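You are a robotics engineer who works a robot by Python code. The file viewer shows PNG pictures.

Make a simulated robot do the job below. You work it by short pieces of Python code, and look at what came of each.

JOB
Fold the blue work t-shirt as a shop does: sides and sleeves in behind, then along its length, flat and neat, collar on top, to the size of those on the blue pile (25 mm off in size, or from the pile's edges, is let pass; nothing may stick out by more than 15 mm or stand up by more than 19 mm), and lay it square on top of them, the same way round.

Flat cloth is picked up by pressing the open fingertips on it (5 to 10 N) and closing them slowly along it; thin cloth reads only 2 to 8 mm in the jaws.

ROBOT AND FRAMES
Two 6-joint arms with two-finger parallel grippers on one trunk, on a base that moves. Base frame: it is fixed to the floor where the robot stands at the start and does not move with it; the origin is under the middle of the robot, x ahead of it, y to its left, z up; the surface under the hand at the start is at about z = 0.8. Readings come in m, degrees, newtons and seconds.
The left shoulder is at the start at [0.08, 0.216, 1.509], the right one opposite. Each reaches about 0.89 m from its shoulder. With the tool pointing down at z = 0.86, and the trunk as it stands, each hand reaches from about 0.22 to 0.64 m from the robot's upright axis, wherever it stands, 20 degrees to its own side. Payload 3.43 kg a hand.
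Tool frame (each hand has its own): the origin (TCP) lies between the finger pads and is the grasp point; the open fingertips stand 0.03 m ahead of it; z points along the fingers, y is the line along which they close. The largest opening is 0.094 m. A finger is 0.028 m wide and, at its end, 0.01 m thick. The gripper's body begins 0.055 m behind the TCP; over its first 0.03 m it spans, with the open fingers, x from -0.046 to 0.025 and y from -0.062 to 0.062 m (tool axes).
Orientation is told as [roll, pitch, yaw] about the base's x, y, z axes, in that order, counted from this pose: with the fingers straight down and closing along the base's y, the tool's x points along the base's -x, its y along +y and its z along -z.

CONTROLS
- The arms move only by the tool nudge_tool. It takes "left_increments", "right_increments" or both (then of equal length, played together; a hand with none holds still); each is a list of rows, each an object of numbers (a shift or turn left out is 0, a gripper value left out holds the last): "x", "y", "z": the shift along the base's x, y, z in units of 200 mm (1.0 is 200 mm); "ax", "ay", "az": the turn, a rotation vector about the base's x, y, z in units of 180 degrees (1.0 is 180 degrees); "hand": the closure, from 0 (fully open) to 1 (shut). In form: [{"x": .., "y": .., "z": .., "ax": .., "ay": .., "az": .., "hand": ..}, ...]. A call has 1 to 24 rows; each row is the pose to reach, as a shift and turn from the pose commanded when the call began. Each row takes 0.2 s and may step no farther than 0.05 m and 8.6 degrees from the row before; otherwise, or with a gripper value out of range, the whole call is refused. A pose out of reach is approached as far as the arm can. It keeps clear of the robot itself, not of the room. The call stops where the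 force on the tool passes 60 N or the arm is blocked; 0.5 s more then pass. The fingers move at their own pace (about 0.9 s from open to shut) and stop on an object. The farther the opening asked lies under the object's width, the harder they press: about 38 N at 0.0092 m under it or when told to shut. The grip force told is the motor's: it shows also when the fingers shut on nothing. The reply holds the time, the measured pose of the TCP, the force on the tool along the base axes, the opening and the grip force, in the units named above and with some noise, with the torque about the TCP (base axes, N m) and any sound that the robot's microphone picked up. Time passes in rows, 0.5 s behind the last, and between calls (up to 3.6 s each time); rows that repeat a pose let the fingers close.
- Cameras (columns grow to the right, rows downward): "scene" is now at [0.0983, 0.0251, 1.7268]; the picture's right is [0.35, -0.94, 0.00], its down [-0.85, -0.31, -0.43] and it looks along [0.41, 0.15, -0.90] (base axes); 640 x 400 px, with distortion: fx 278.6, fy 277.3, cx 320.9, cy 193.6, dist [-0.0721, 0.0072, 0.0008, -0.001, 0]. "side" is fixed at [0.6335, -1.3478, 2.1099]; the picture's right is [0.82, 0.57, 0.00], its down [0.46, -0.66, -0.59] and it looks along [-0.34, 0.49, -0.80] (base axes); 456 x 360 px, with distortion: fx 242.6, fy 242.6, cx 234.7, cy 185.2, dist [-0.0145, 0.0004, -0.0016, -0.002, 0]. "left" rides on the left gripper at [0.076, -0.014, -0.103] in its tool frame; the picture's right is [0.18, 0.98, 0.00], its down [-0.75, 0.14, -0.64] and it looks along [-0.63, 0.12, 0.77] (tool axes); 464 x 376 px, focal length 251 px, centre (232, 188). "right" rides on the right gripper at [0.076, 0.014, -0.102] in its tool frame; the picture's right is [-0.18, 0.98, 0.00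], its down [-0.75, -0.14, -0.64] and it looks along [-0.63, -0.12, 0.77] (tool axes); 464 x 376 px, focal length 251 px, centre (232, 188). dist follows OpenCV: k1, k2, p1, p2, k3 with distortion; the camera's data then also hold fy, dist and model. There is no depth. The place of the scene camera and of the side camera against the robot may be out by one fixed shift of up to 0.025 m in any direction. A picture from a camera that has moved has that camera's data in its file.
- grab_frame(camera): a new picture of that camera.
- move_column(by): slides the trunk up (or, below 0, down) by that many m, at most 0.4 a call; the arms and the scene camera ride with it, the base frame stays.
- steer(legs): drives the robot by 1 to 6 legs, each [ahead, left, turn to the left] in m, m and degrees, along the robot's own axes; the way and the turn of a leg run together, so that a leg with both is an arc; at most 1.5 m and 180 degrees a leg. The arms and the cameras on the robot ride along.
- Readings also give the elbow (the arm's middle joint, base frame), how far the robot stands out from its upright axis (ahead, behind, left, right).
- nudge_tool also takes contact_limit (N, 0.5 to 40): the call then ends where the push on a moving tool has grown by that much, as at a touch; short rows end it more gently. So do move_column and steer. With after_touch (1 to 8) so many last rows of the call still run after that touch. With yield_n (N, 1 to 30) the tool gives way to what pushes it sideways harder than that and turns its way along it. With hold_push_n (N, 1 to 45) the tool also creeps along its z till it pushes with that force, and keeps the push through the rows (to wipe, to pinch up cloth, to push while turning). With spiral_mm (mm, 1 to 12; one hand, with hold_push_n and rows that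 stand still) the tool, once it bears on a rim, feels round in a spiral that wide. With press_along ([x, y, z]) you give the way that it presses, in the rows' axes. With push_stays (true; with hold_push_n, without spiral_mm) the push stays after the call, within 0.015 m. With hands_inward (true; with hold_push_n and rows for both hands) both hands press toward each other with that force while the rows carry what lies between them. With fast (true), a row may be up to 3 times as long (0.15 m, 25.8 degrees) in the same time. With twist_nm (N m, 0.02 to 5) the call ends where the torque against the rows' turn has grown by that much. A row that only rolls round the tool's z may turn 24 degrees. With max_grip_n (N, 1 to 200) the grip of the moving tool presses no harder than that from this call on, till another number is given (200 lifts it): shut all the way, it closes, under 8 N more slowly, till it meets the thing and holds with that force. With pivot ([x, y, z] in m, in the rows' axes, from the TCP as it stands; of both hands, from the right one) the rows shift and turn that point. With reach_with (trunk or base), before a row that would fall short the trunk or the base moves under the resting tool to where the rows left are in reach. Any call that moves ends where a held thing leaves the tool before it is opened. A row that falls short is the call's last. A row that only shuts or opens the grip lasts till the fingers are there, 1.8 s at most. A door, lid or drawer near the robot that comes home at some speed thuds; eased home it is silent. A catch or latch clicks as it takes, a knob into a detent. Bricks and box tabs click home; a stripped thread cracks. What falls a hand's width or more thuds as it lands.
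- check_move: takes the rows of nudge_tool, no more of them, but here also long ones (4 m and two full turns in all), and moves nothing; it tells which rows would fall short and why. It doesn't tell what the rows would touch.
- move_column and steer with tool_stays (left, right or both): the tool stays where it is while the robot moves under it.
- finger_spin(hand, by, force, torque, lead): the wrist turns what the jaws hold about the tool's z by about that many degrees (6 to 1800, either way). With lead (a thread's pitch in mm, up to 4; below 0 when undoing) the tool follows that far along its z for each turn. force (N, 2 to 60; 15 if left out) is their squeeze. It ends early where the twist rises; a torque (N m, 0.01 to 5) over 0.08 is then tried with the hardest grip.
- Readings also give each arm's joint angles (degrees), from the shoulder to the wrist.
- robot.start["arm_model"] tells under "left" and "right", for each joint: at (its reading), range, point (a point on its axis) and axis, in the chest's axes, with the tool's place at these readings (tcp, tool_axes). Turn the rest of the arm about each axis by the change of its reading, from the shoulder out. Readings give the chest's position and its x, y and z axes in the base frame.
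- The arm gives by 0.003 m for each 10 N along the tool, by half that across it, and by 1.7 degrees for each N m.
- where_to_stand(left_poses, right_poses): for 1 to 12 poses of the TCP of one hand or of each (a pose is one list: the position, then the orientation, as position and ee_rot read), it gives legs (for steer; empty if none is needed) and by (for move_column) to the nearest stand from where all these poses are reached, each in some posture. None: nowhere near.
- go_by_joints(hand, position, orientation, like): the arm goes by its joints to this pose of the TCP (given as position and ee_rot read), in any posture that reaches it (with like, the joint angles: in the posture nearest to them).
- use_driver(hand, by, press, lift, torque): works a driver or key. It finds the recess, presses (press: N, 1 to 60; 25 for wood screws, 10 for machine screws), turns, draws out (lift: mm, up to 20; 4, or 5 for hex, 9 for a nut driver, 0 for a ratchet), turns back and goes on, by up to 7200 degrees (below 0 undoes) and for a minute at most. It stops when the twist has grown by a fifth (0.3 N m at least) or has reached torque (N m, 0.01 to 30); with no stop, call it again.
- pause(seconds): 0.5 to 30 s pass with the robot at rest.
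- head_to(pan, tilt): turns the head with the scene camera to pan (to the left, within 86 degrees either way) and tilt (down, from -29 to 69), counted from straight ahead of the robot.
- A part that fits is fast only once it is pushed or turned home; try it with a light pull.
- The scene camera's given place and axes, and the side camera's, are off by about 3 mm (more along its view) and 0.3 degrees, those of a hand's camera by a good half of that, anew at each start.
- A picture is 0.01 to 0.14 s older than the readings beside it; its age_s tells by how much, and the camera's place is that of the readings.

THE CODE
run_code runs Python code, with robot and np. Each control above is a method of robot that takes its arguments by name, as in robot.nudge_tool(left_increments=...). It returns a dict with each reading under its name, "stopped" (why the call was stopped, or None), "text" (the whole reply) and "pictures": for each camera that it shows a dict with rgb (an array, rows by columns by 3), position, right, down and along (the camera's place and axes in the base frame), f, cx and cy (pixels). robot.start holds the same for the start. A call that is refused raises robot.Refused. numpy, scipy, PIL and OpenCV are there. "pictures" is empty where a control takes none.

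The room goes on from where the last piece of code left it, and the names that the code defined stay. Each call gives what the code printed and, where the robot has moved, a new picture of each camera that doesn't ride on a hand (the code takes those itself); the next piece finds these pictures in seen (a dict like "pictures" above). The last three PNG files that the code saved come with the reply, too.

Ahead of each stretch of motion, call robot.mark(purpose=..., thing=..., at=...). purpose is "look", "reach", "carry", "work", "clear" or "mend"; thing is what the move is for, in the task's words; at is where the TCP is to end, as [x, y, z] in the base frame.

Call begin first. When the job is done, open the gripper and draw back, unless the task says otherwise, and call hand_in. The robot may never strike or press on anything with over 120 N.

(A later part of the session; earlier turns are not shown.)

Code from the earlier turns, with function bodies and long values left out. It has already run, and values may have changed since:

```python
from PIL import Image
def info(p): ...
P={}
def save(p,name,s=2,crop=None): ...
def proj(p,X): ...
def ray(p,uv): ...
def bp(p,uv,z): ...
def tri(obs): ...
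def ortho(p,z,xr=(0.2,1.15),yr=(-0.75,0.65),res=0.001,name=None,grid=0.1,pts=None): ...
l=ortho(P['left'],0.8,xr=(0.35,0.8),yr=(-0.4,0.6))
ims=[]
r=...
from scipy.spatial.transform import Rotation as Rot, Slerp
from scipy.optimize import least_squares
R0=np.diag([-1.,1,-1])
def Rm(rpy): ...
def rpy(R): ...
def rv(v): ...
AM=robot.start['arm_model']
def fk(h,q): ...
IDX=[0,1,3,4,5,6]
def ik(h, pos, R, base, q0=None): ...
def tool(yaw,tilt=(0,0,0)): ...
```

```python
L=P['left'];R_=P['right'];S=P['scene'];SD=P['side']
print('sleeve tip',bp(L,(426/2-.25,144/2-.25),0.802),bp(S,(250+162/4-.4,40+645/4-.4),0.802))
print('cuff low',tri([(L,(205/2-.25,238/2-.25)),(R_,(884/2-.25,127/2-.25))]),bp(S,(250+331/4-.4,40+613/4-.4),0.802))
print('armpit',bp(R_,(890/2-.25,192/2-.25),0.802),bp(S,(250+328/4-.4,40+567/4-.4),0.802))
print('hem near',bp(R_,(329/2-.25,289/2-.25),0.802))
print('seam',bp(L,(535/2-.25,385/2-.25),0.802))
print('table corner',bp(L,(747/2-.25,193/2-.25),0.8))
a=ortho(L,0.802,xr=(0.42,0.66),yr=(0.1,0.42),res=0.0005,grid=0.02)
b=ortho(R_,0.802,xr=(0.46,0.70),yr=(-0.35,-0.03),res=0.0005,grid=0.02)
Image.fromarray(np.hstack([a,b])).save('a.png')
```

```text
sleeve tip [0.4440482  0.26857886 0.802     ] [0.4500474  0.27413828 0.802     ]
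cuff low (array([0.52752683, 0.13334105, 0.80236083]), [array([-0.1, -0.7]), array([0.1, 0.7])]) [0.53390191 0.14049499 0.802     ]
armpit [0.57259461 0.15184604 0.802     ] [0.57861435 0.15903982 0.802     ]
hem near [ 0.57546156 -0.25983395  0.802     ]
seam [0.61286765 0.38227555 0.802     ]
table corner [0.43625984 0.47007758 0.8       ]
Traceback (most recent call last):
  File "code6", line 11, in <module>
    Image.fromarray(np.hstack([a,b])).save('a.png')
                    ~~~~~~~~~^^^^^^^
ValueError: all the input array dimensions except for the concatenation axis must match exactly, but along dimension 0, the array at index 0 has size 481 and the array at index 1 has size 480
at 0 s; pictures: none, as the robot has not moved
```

```python
ST=dict(robot.start)
def upd(r):
    for k,v in r.items():
        if k not in('pictures','text'): ST[k]=v
    return r
def cur(h): return np.array(ST[h+'_position'],float),Rm(ST[h+'_ee_rot'])
def show(r):
    print('stopped',r.get('stopped'),'t',r.get('t'),'base',r.get('robot x, y, heading'),'chest',r.get('chest position'))
    for h in('left','right'):
        print(h,r[h+'_position'],r[h+'_ee_rot'],'F',r[h+'_ft_force'],'w',r[h+'_grip_width'],r[h+'_grip_force'],r[h+'_joint angles'])
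    ex=[l for l in r['text'].split('\n') if not any(l.startswith(k) for k in('t:','left_','right_','trunk','robot x','stands','chest','head pan'))]
    if ex: print(ex)
def hv(w): return float(np.clip(1-w/0.094,0,1))
def rows_from(h,poses):
    p0,Rr=cur(h);out=[]
    for p,R,w in poses:
        d=(np.array(p)-p0)/0.2;a=Rot.from_matrix(R@Rr.T).as_rotvec()/np.pi
        row=dict(x=d[0],y=d[1],z=d[2],ax=a[0],ay=a[1],az=a[2])
        row={k:round(float(v),5) for k,v in row.items()}
        if w is not None: row['hand']=round(hv(w),4)
        out.append(row)
    return out
def ease(s): return 0.5*s+0.5*(3*s*s-2*s**3)
def bez(c,s):
    c=[np.array(a,float) for a in c]
    while len(c)>1: c=[(1-s)*a+s*b for a,b in zip(c[:-1],c[1:])]
    return c[0]
def path(h,ctrl,R1=None,n=12,w=None,w0=None,start=None,rot_end=1.0):
    p0,Ra=cur(h) if start is None else start
    R1=Ra if R1 is None else R1
    sl=Slerp([0,1],Rot.from_matrix([Ra,R1]));out=[]
    for i in range(1,n+1):
        s=ease(i/n);u=min(1,i/n/rot_end)
        ww=w if (w0 is None or w is None) else w0+(w-w0)*i/n
        out.append((bez([p0]+list(ctrl),s),sl(0.7*u+0.3*ease(u)).as_matrix(),ww))
    return out
def args(L,R):
    a={}
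    if L: a['left_increments']=rows_from('left',L)
    if R: a['right_increments']=rows_from('right',R)
    return a
def chk(L=None,R=None):
    r=robot.check_move(**args(L,R));print(r['text'] if isinstance(r,dict) else r);return r
def go(L=None,R=None,**kw):
    r=upd(robot.nudge_tool(**args(L,R),**kw));show(r);return r
OFF={'scene':np.array([-0.006,-0.006,0]),'side':np.array([-0.006,-0.014,0])}
def grab(c):
    r=robot.grab_frame(camera=c);p=dict(r['pictures'][c])
    if c in OFF: p['position']=np.array(p['position'])+OFF[c]
    P[c]=p;return p
def hcat(ims):
    H=max(i.shape[0] for i in ims)
    return np.hstack([np.pad(i,((0,H-i.shape[0]),(0,0),(0,0))) for i in ims])
def hands(name='h.png',s=2):
    save(hcat([grab('left')['rgb'][::-1,::-1],grab('right')['rgb'][::-1,::-1]]),name,s)
P0=dict(P)
W0=0.046
gL=np.array([0.492,0.236,0.838]);gR=np.array([0.604,-0.240,0.838])
Lp=path('left',[gL+[0,0,0.07],gL],tool(-90),n=14,w=W0,rot_end=0.9)
Rp=path('right',[gR+[0,0,0.07],gR],tool(90),n=14,w=W0,rot_end=0.9)
chk(Lp,Rp)
for cz in (1.508,1.47,1.44):
    print(cz)
    for h,yaw,pts in [('left',-90,[(0.492,0.235,0.83,0,0),(0.305,0.235,0.85,0,0),(0.48,0.235,0.97,0,0),(0.48,0.235,0.97,0,0.27),(0.6,0.235,0.93,20,0.27),(0.66,0.235,0.835,35,0.27)]),
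                  ('right',90,[(0.604,-0.24,0.83,0,0),(0.42,-0.24,0.85,0,0),(0.48,-0.24,0.88,0,0.27),(0.55,-0.24,0.835,35,0.27)])]:
        q=None
        for x,y,z,t,bx in pts:
            q,e,pp=ik(h,(x,y,z),tool(yaw,(0,t,0)),(bx,0,0,cz),q);print(h,(x,y,z,t,bx),q.round(),round(e,4),pp[3].round(2))
```

```text
right hand would fall short: row 12, 13, 14 (row 12: the arm is stretched; short by 0.007 m and 3.0 degrees; the last pose is in reach with the trunk moved by -0.15 m; with reach_with the robot looks for a place from which the rows are in reach)
1.508
left (0.492, 0.235, 0.83, 0, 0) [  3.  13.   0.  59.  -0. -73. -93.] 0.0 [0.2  0.22 1.16]
left (0.305, 0.235, 0.85, 0, 0) [  5. -18.   0.  97.  -0. -79. -95.] 0.0 [0.   0.21 1.15]
left (0.48, 0.235, 0.97, 0, 0) [   3.    7.    0.   93.   -0. -101.  -93.] 0.0 [0.16 0.22 1.15]
left (0.48, 0.235, 0.97, 0, 0.27) [  8. -37.   0. 130.  -0. -93. -98.] 0.0 [0.16 0.19 1.2 ]
left (0.6, 0.235, 0.93, 20, 0.27) [   3.   -6.    0.   98.   -1. -113.  -94.] 0.0 [0.35 0.22 1.14]
left (0.66, 0.235, 0.835, 35, 0.27) [  3.  21.   0.  41.  -2. -97. -92.] 0.0 [0.51 0.22 1.18]
right (0.604, -0.24, 0.83, 0, 0) [  3.  41.   0.  12.   0. -51. -93.] 0.0183 [ 0.35 -0.23  1.26]
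right (0.42, -0.24, 0.85, 0, 0) [  4.  40.   0.   2.  -0. -59. -94.] 0.0912 [ 0.34 -0.23  1.25]
right (0.48, -0.24, 0.88, 0, 0.27) [  11.   28.    0.    2.   -0.  -69. -101.] 0.1983 [ 0.55 -0.25  1.21]
right (0.55, -0.24, 0.835, 35, 0.27) [  4.  32.   0.   2.  -3. -82. -93.] 0.0597 [ 0.57 -0.23  1.22]
1.47
left (0.492, 0.235, 0.83, 0, 0) [  3.  11.   0.  70.  -0. -81. -93.] 0.0 [0.18 0.22 1.12]
left (0.305, 0.235, 0.85, 0, 0) [  5. -20.   0. 105.  -0. -86. -95.] 0.0 [-0.01  0.21  1.12]
left (0.48, 0.235, 0.97, 0, 0) [   3.    8.    0.   99.   -0. -107.  -93.] 0.0 [0.17 0.22 1.12]
left (0.48, 0.235, 0.97, 0, 0.27) [   8.  -37.    0.  137.   -0. -100.  -98.] 0.0 [0.16 0.19 1.16]
left (0.6, 0.235, 0.93, 20, 0.27) [   3.   -8.    0.  106.   -1. -115.  -94.] 0.0157 [0.34 0.21 1.11]
left (0.66, 0.235, 0.835, 35, 0.27) [   3.   16.    0.   57.   -2. -108.  -93.] 0.0 [0.49 0.22 1.13]
right (0.604, -0.24, 0.83, 0, 0) [  3.  40.   0.  22.   0. -62. -93.] 0.0 [ 0.34 -0.23  1.22]
right (0.42, -0.24, 0.85, 0, 0) [  4.  -2.   0.  89.  -0. -87. -94.] 0.0 [ 0.11 -0.22  1.11]
right (0.48, -0.24, 0.88, 0, 0.27) [  11.  -35.    0.  120.   -0.  -84. -101.] 0.0 [ 0.17 -0.18  1.15]
right (0.55, -0.24, 0.835, 35, 0.27) [   4.   -3.    0.   81.   -3. -113.  -95.] 0.0 [ 0.37 -0.22  1.11]
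1.44
left (0.492, 0.235, 0.83, 0, 0) [  3.  10.   0.  77.  -0. -87. -93.] 0.0 [0.18 0.22 1.09]
left (0.305, 0.235, 0.85, 0, 0) [  5. -20.   0. 111.  -0. -91. -95.] 0.0 [-0.01  0.21  1.09]
left (0.48, 0.235, 0.97, 0, 0) [   3.    9.    0.  103.   -0. -112.  -93.] 0.0 [0.17 0.22 1.09]
left (0.48, 0.235, 0.97, 0, 0.27) [   8.  -36.    0.  142.   -0. -105.  -98.] 0.0 [0.17 0.19 1.13]
left (0.6, 0.235, 0.93, 20, 0.27) [   3.  -10.    0.  113.   -1. -115.  -94.] 0.0333 [0.32 0.21 1.08]
left (0.66, 0.235, 0.835, 35, 0.27) [   3.   14.    0.   66.   -2. -114.  -93.] 0.0 [0.47 0.22 1.1 ]
right (0.604, -0.24, 0.83, 0, 0) [  3.  33.   0.  41.   0. -74. -93.] 0.0 [ 0.31 -0.23  1.16]
right (0.42, -0.24, 0.85, 0, 0) [  4.  -2.   0.  95.  -0. -93. -94.] 0.0 [ 0.1  -0.22  1.08]
right (0.48, -0.24, 0.88, 0, 0.27) [  11.  -36.    0.  126.   -0.  -89. -101.] 0.0 [ 0.17 -0.18  1.13]
right (0.55, -0.24, 0.835, 35, 0.27) [   4.   -6.    0.   88.   -3. -115.  -95.] 0.013 [ 0.35 -0.22  1.08]
at 0 s; pictures: scene, side
```

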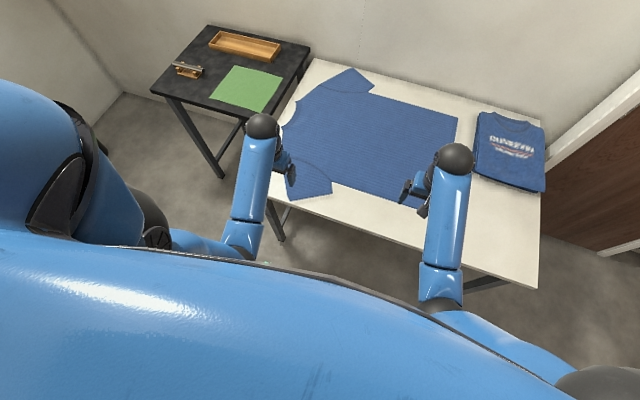

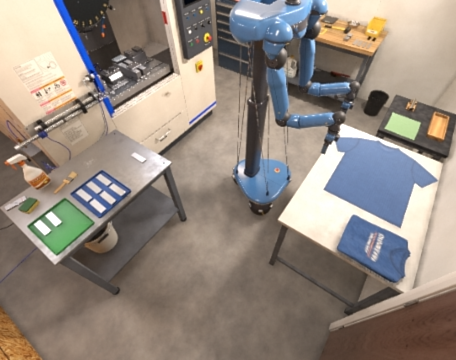

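```python
robot.mark(purpose='reach',thing='blue work t-shirt: near sleeve and near hem corner',at=gL.tolist())
show(upd(robot.move_column(by=-0.055)))
Lp=path('left',[gL+[0,0,0.07],gL],tool(-90),n=14,w=W0,w0=0.09,rot_end=0.9)
Rp=path('right',[gR+[0,0,0.07],gR],tool(90),n=14,w=W0,w0=0.09,rot_end=0.9)
r=chk(Lp,Rp)
if 'fall short' not in r['text']:
    go(Lp,Rp)
hands()
```

```text
stopped None t 1.3 base [0.002, -0.001, -0.1] chest [0.0002, 0.0, 1.4539]
left [0.4325, 0.2893, 0.9577] [0.1, -0.1, -0.1] F [0.1, -0.1, 0.1] w 0.094 0.1 [11.8, 1.7, 0.0, 107.6, -0.1, -109.2, -11.9]
right [0.4722, -0.1319, 0.9954] [-0.1, -0.1, 0.1] F [-1.4, 0.7, 0.1] w 0.094 0.0 [-12.1, 9.5, 0.0, 105.0, -0.1, -114.4, 12.0]
every row is in reach
stopped None t 4.5 base [0.002, -0.001, -0.1] chest [0.0004, 0.0, 1.4539]
left [0.4919, 0.2358, 0.8369] [0.1, 0.1, -89.9] F [0.3, -0.8, -0.2] w 0.0458 0.0 [2.8, 9.7, 0.0, 75.9, -0.1, -85.5, -92.7]
right [0.6038, -0.2402, 0.8383] [0.1, 0.2, 90.2] F [-0.2, -1.1, -1.1] w 0.0461 0.1 [2.6, 33.7, 0.0, 39.0, -0.2, -72.8, -92.7]
["left joints allow a turn about the tool's z of: [80.0, -260.0]", "right joints allow a turn about the tool's z of: [260.0, -80.0]"]
at 4 s; pictures: scene, side, h.png
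```

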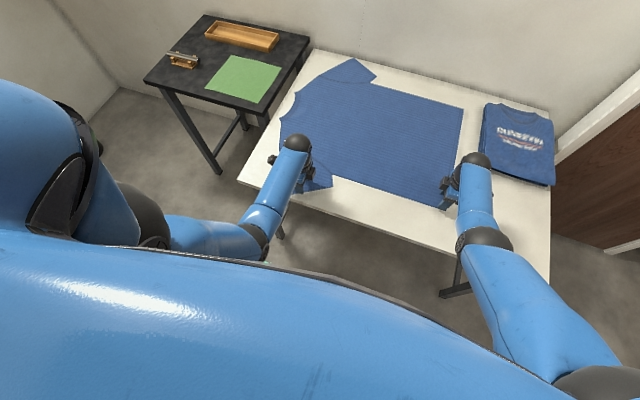

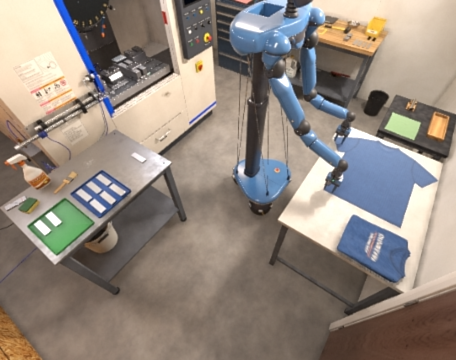

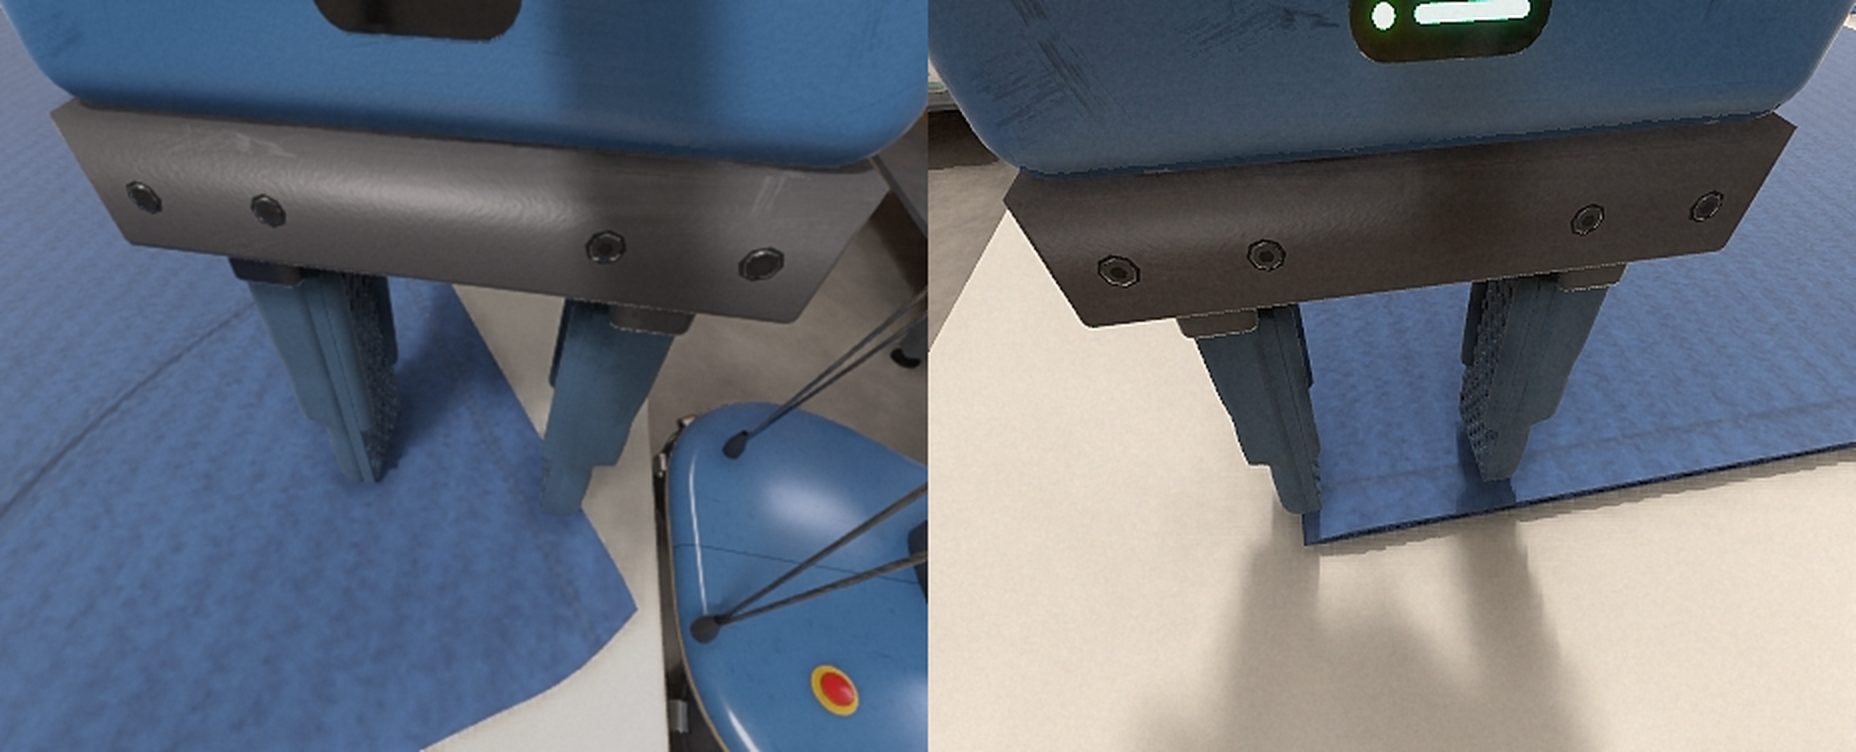

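```python
def pinch(hs,w0,F=7,pre=7,n=8,shift={}):
    a={}
    for h in hs:
        d=np.array(shift.get(h,[0,0,0]))/0.2
        b=dict(x=float(d[0]),y=float(d[1]),z=float(d[2]))
        ws=[w0]*pre+list(np.linspace(w0,0,n+1)[1:-2])+[0,0,0]
        a[h+'_increments']=[dict(b,hand=round(hv(w),4)) for w in ws]
    r=upd(robot.nudge_tool(hold_push_n=F,**a));show(r);return r
robot.mark(purpose='reach',thing='blue work t-shirt: pinch near sleeve and near hem corner',at=[0.492,0.236,0.831])
pinch(['left','right'],W0,shift={'right':[0.002,0,-0.001]})
hands()
```

```text
stopped None t 13.0 base [0.002, -0.001, -0.1] chest [-0.0016, 0.0, 1.4539]
left [0.4919, 0.2358, 0.8326] [0.0, -0.1, -89.9] F [-1.1, -1.5, 7.1] w 0.0041 12.3 [2.8, 10.3, 0.0, 74.3, 0.1, -84.7, -92.8]
right [0.6064, -0.2399, 0.832] [-0.3, -0.2, 90.2] F [-0.5, 0.0, 6.4] w 0.0041 37.8 [2.7, 35.9, 0.0, 33.7, 0.2, -69.3, -92.9]
["left joints allow a turn about the tool's z of: [80.0, -260.0]", "right joints allow a turn about the tool's z of: [260.0, -80.0]"]
at 13 s; pictures: scene, side, h.png
```

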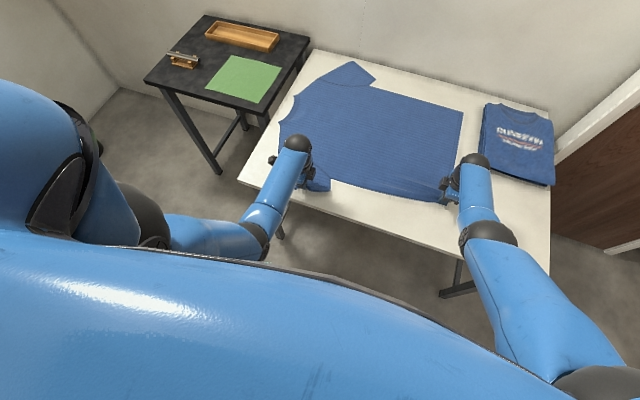

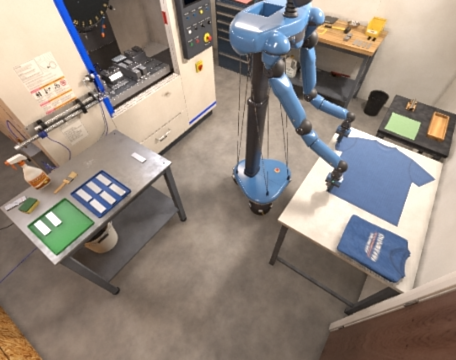

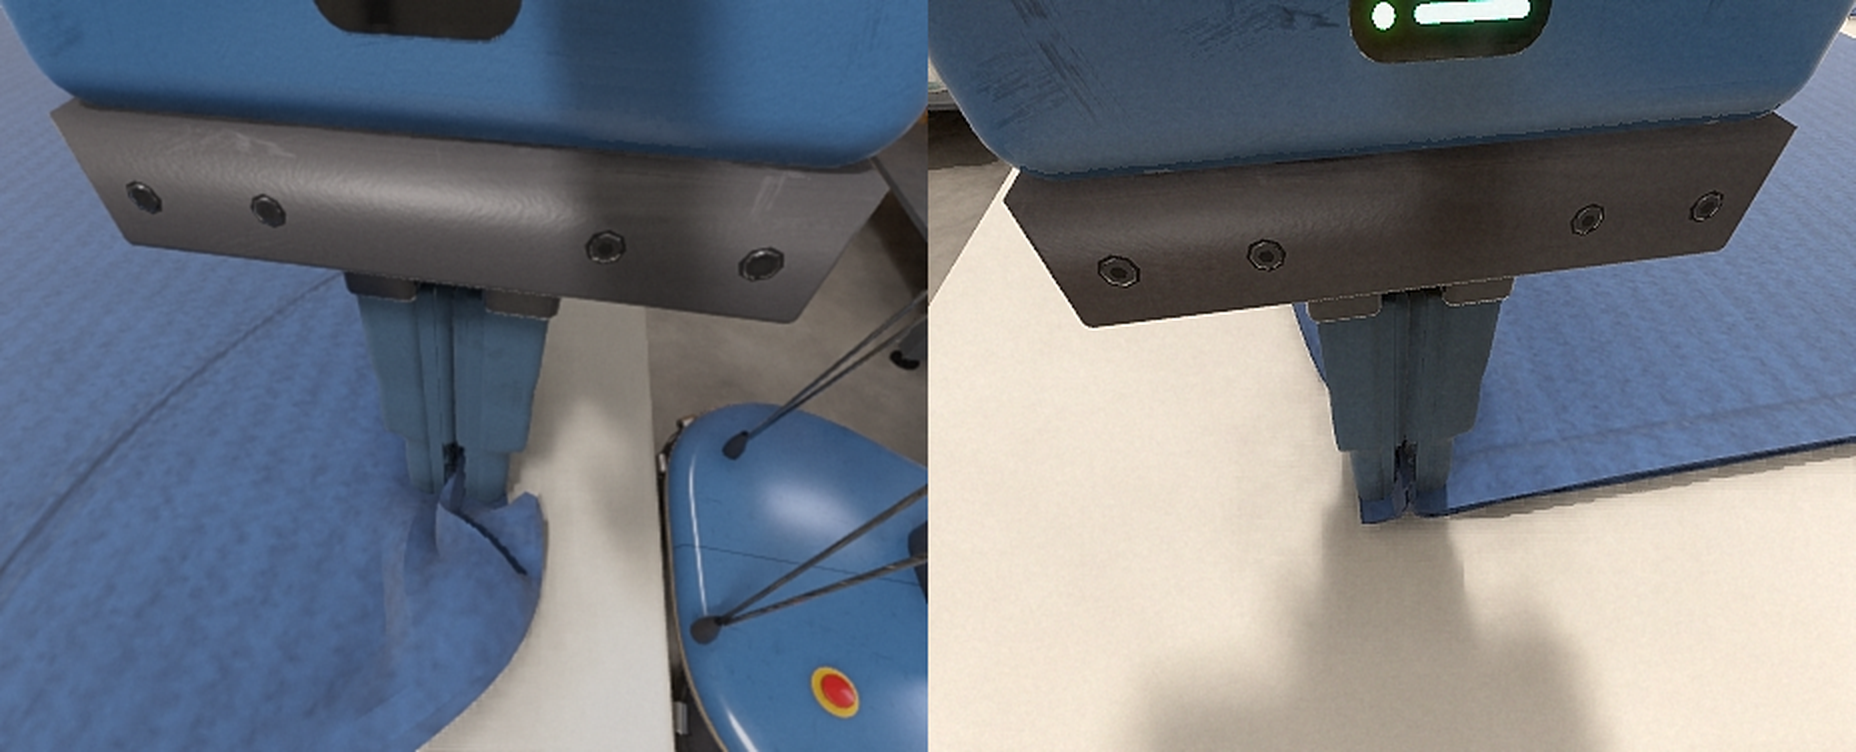

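```python
def top(name='a.png',c='scene',z=0.804,xr=(0.25,1.25),yr=(-0.4,0.55),res=0.001,grid=0.05,pts=None):
    return ortho(grab(c),z,xr=xr,yr=yr,res=res,grid=grid,name=name,pts=pts)
def both(name='a.png',**k):
    Image.fromarray(hcat([top(None,'scene',**k),top(None,'side',**k)])).save(name)
both()
```

```text
at 13 s; pictures: a.png
```

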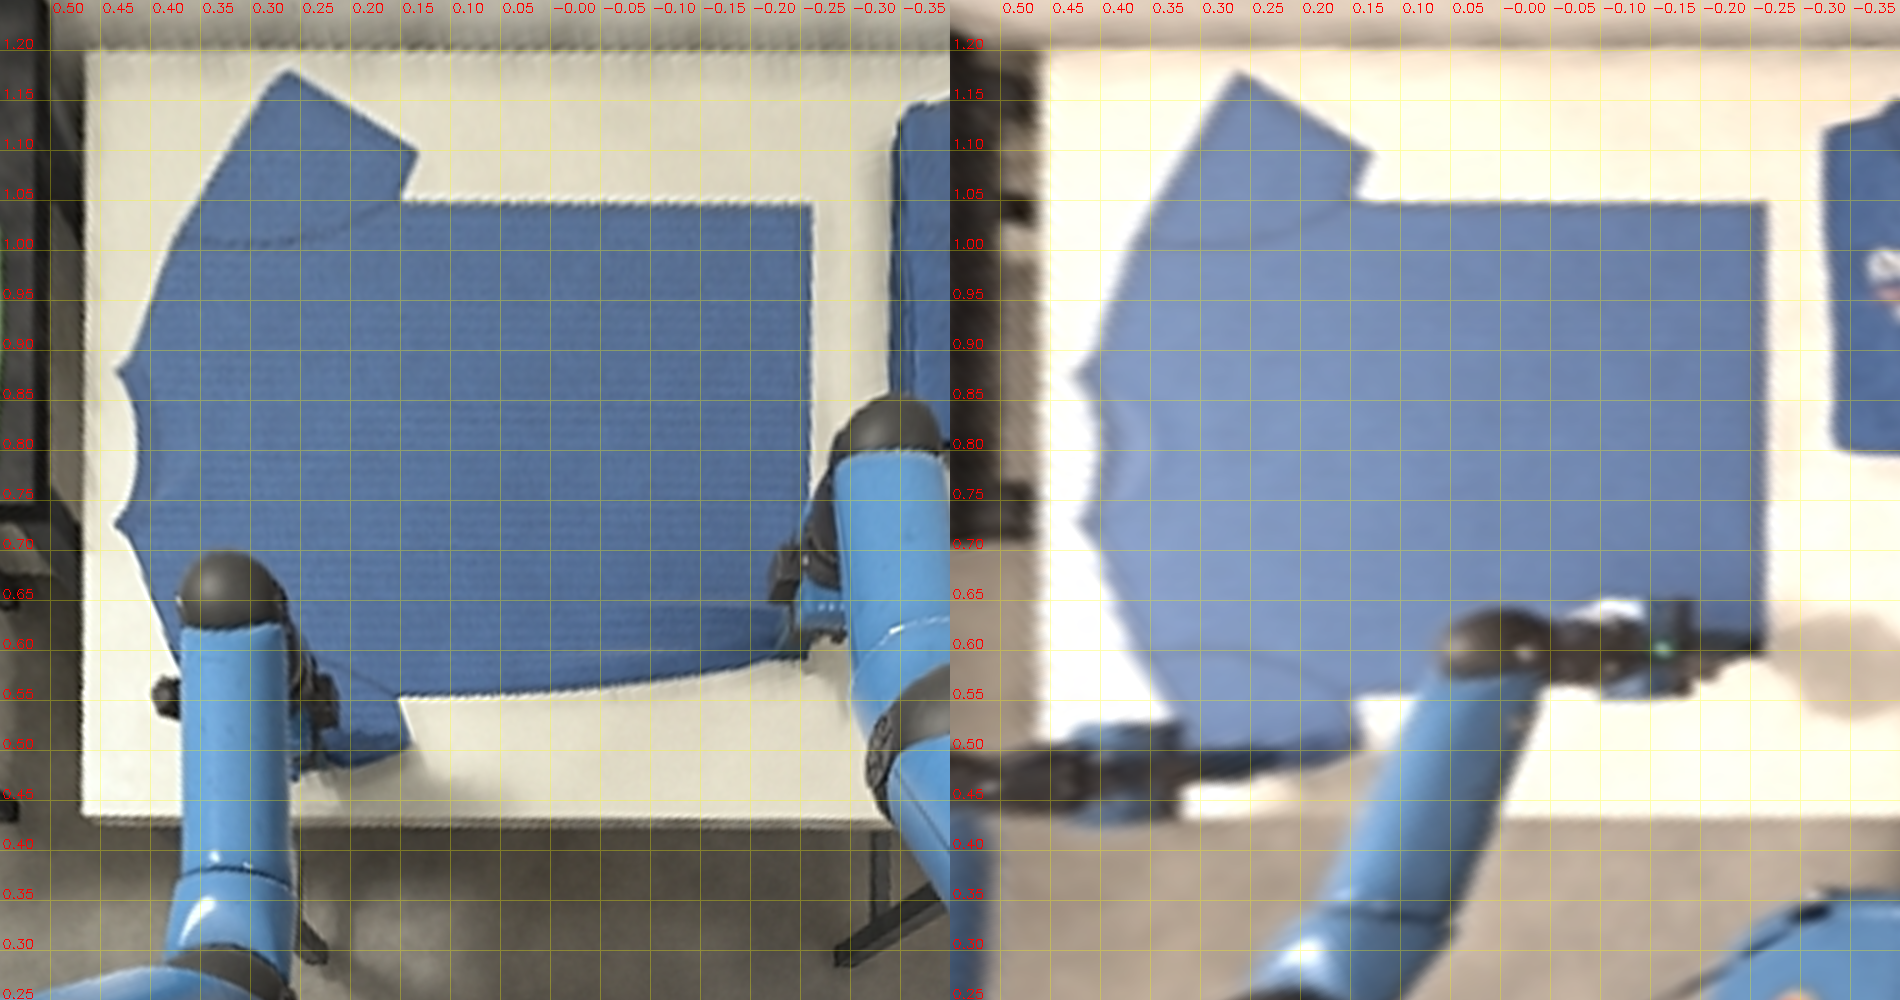

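```python
xf=0.487;RL=0.170;RR=0.056;Z0=0.832
pL,oL=cur('left');pR,oR=cur('right')
Lp=[];Rp=[]
n1=11
for i in range(1,n1+1):
    s=ease(i/n1);dz=0.008*min(1,i/2)
    Lp.append((np.array([pL[0]+(xf-RL-pL[0])*s,0.236,Z0+dz]),tool(-90),0))
    Rp.append((np.array([pR[0]+(xf-RR-pR[0])*s,-0.240,Z0+dz]),tool(90),0))
n2=12
for i in range(1,n2+1):
    a=np.radians(90*ease(i/n2))
    Lp.append((np.array([xf-RL*np.cos(a),0.236,Z0+0.008+0.86*RL*np.sin(a)]),tool(-90),0))
    Rp.append((np.array([xf-RR*np.cos(a),-0.240,Z0+0.008+0.86*RR*np.sin(a)]),tool(90),0))
r=chk(Lp,Rp)
if 'fall short' not in r['text']:
    robot.mark(purpose='work',thing='blue work t-shirt: draw it nearer and raise the near side',at=Lp[-1][0].tolist())
    go(Lp,Rp)
    hands();both()
```

```text
every row is in reach
stopped None t 18.2 base [0.002, -0.001, -0.1] chest [0.0002, 0.0, 1.4539]
left [0.487, 0.2362, 0.9826] [-0.2, -0.1, -89.9] F [-1.0, -0.6, -1.0] w 0.0041 12.3 [2.9, 10.0, 0.0, 101.9, 0.1, -112.1, -92.8]
right [0.4857, -0.2399, 0.8844] [0.2, 0.1, 89.6] F [-0.3, -1.4, -0.7] w 0.0041 38.3 [3.4, 8.1, 0.0, 86.6, -0.1, -94.9, -93.0]
["left joints allow a turn about the tool's z of: [80.0, -260.0]", "right joints allow a turn about the tool's z of: [260.0, -70.0]"]
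at 19 s; pictures: scene, side, h.png, a.png
```

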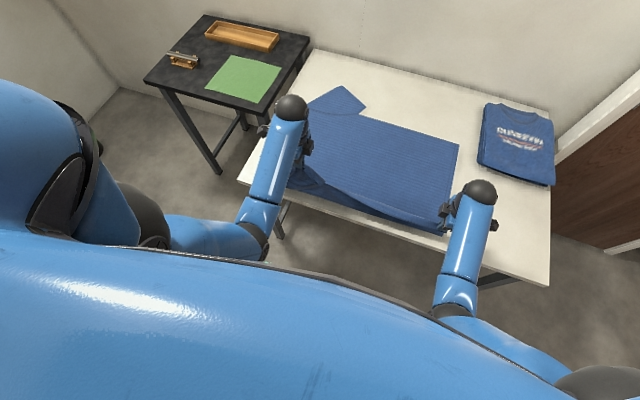

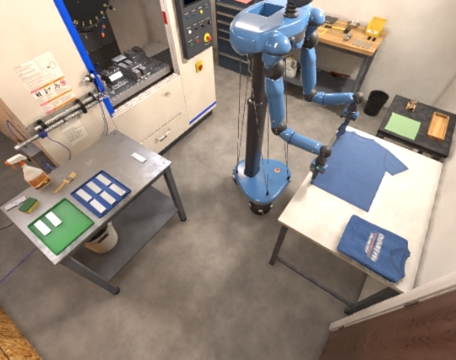

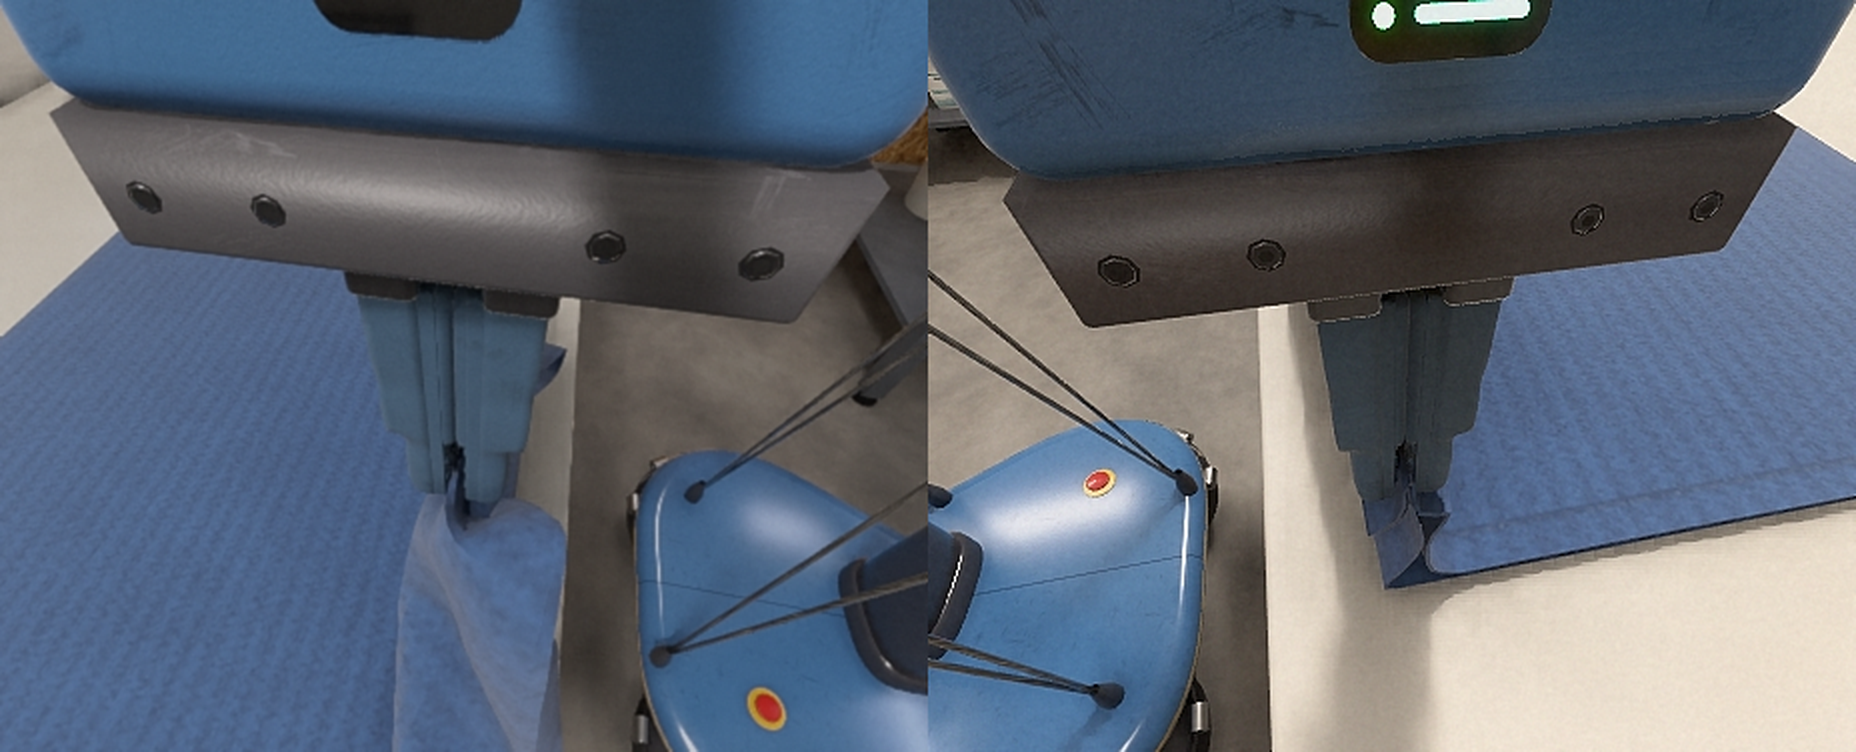

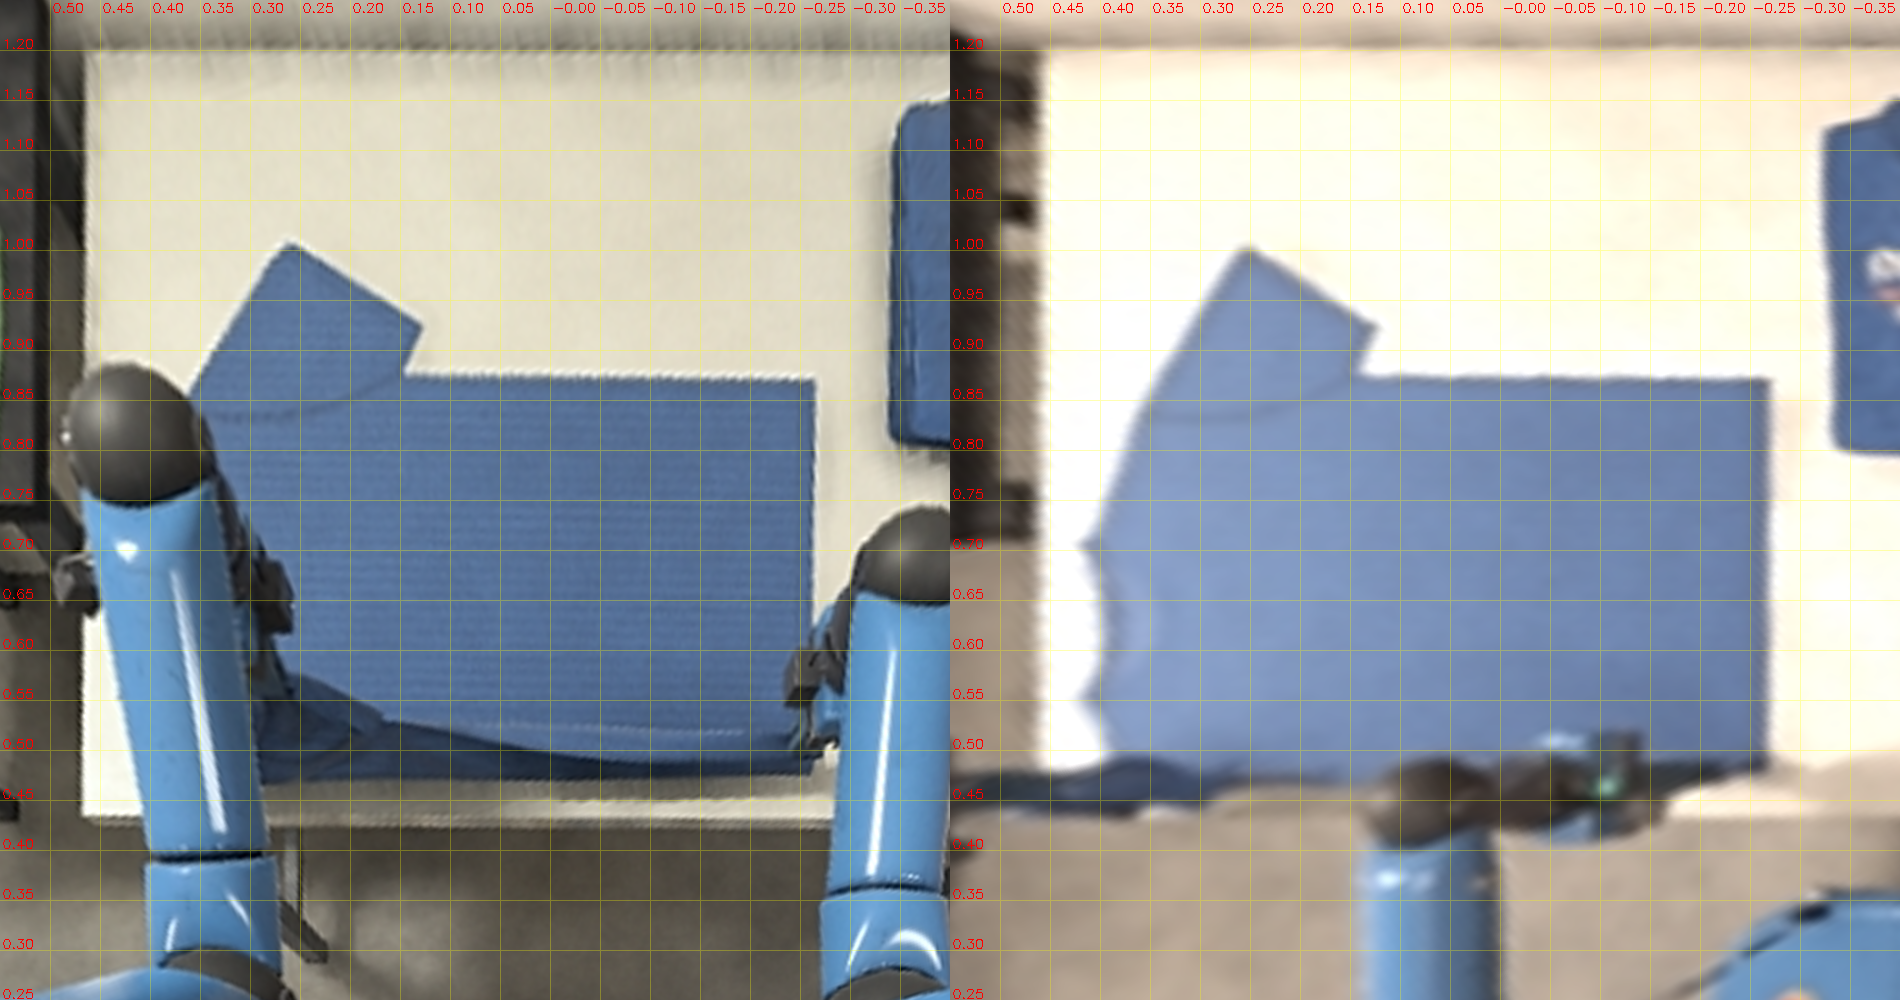

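```python
r_=P['right']['rgb'][::-1,::-1]; l_=P['left']['rgb'][::-1,::-1]
def gam(im,g=0.6): return (255*(im/255.)**g).astype(np.uint8)
save(gam(r_),'a.png',8,(190,200,310,310))
save(gam(P['scene']['rgb']),'b.png',6,(260,130,480,260))
save(gam(P['side']['rgb']),'c.png',8,(295,105,420,220))
```

```text
at 19 s; pictures: a.png, b.png, c.png
```

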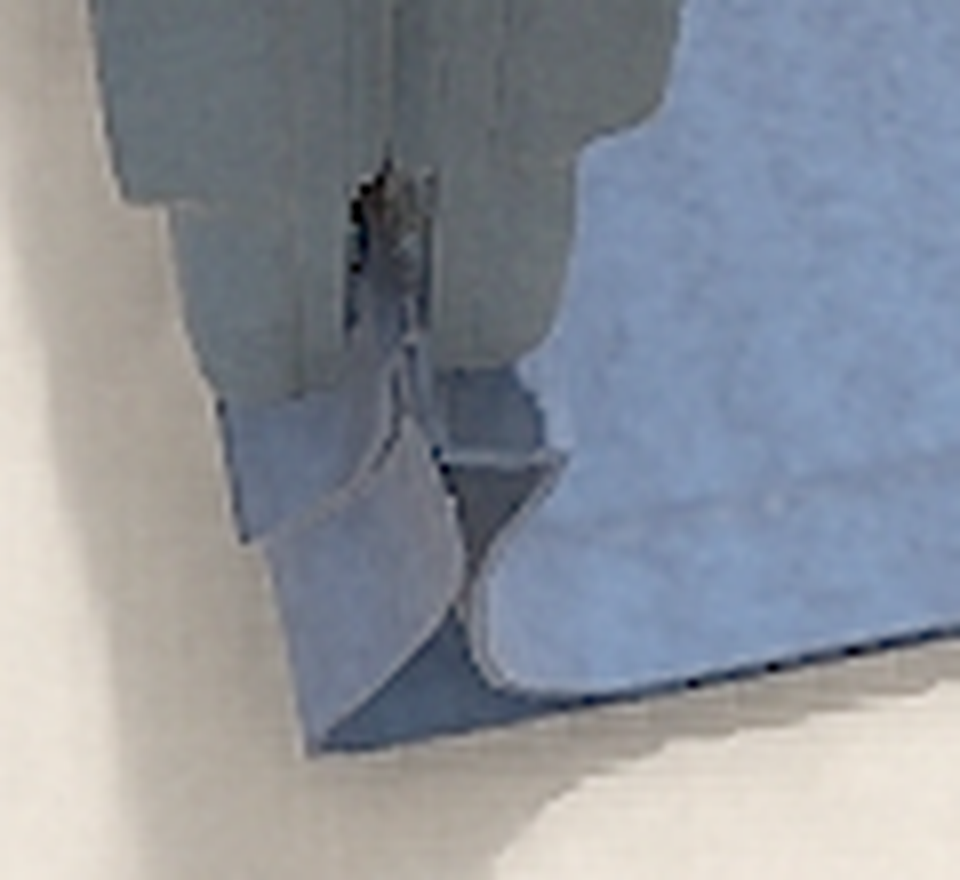

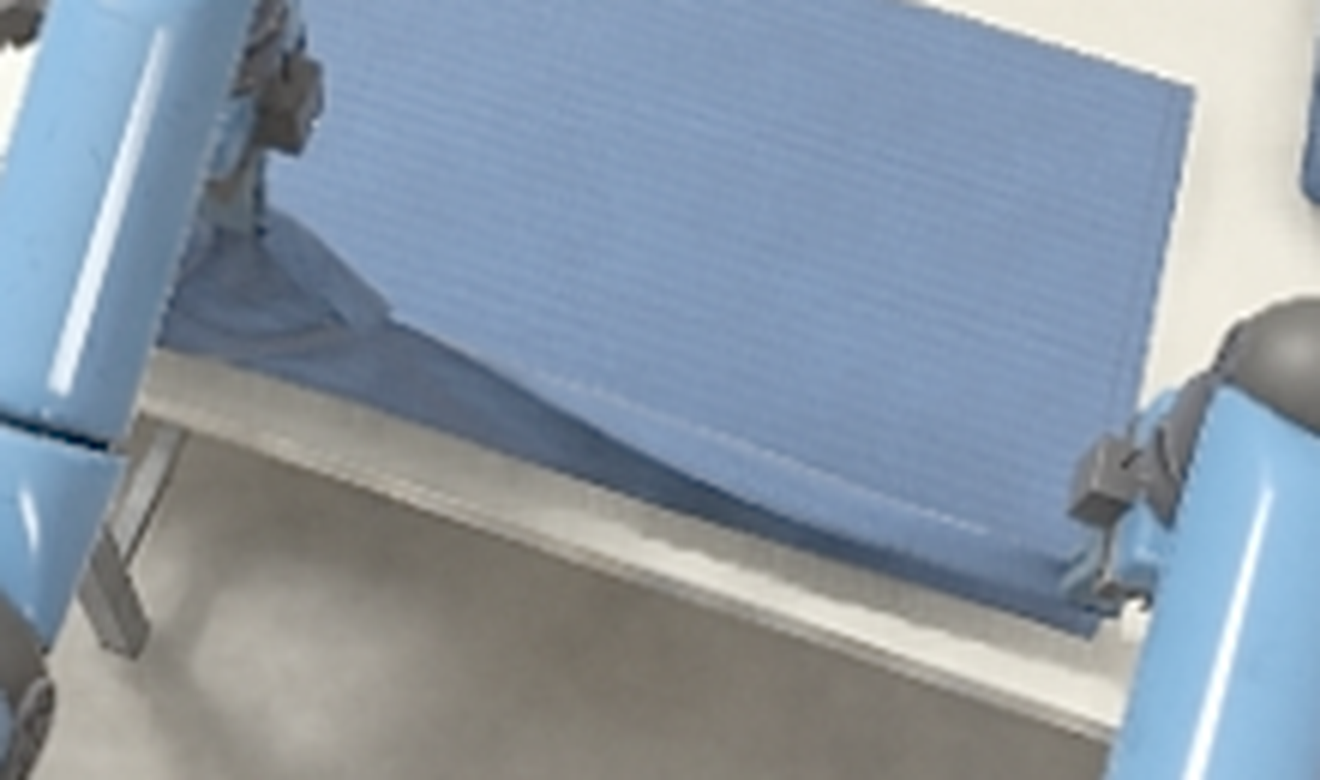

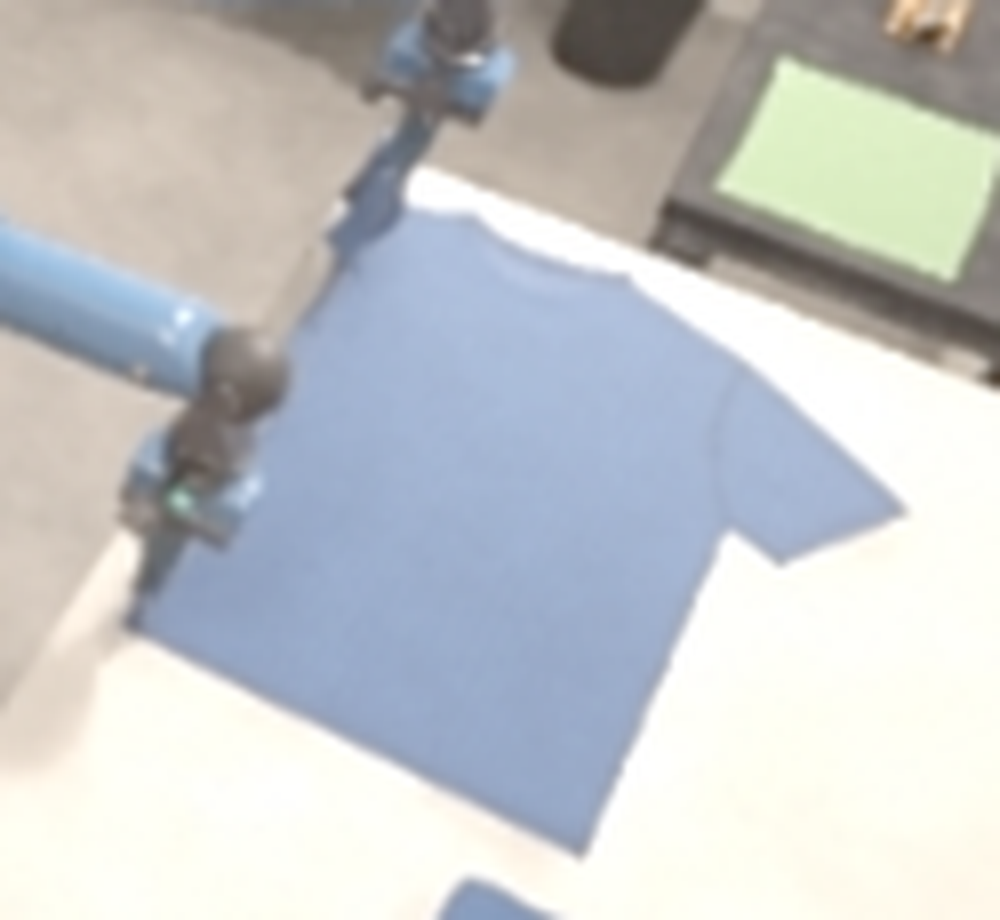

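```python
robot.mark(purpose='work',thing='blue work t-shirt: fold the near side over',at=[0.657,0.236,0.84])
show(upd(robot.steer(legs=[[0.27,0,0]],tool_stays='both')))
hands();both()
```

```text
stopped None t 24.5 base [0.2689, -0.0034, -0.1] chest [0.2707, -0.0002, 1.4539]
left [0.4876, 0.2357, 0.9822] [-0.1, -0.1, -90.0] F [0.7, -0.7, -0.6] w 0.0041 12.0 [8.7, -34.9, 0.0, 140.8, 0.1, -106.1, -98.6]
right [0.4858, -0.24, 0.8845] [0.3, 0.1, 89.6] F [-0.2, 0.1, -1.0] w 0.0038 38.3 [9.7, -35.0, 0.0, 123.3, -0.2, -88.5, -99.4]
at 25 s; pictures: scene, side, h.png, a.png
```

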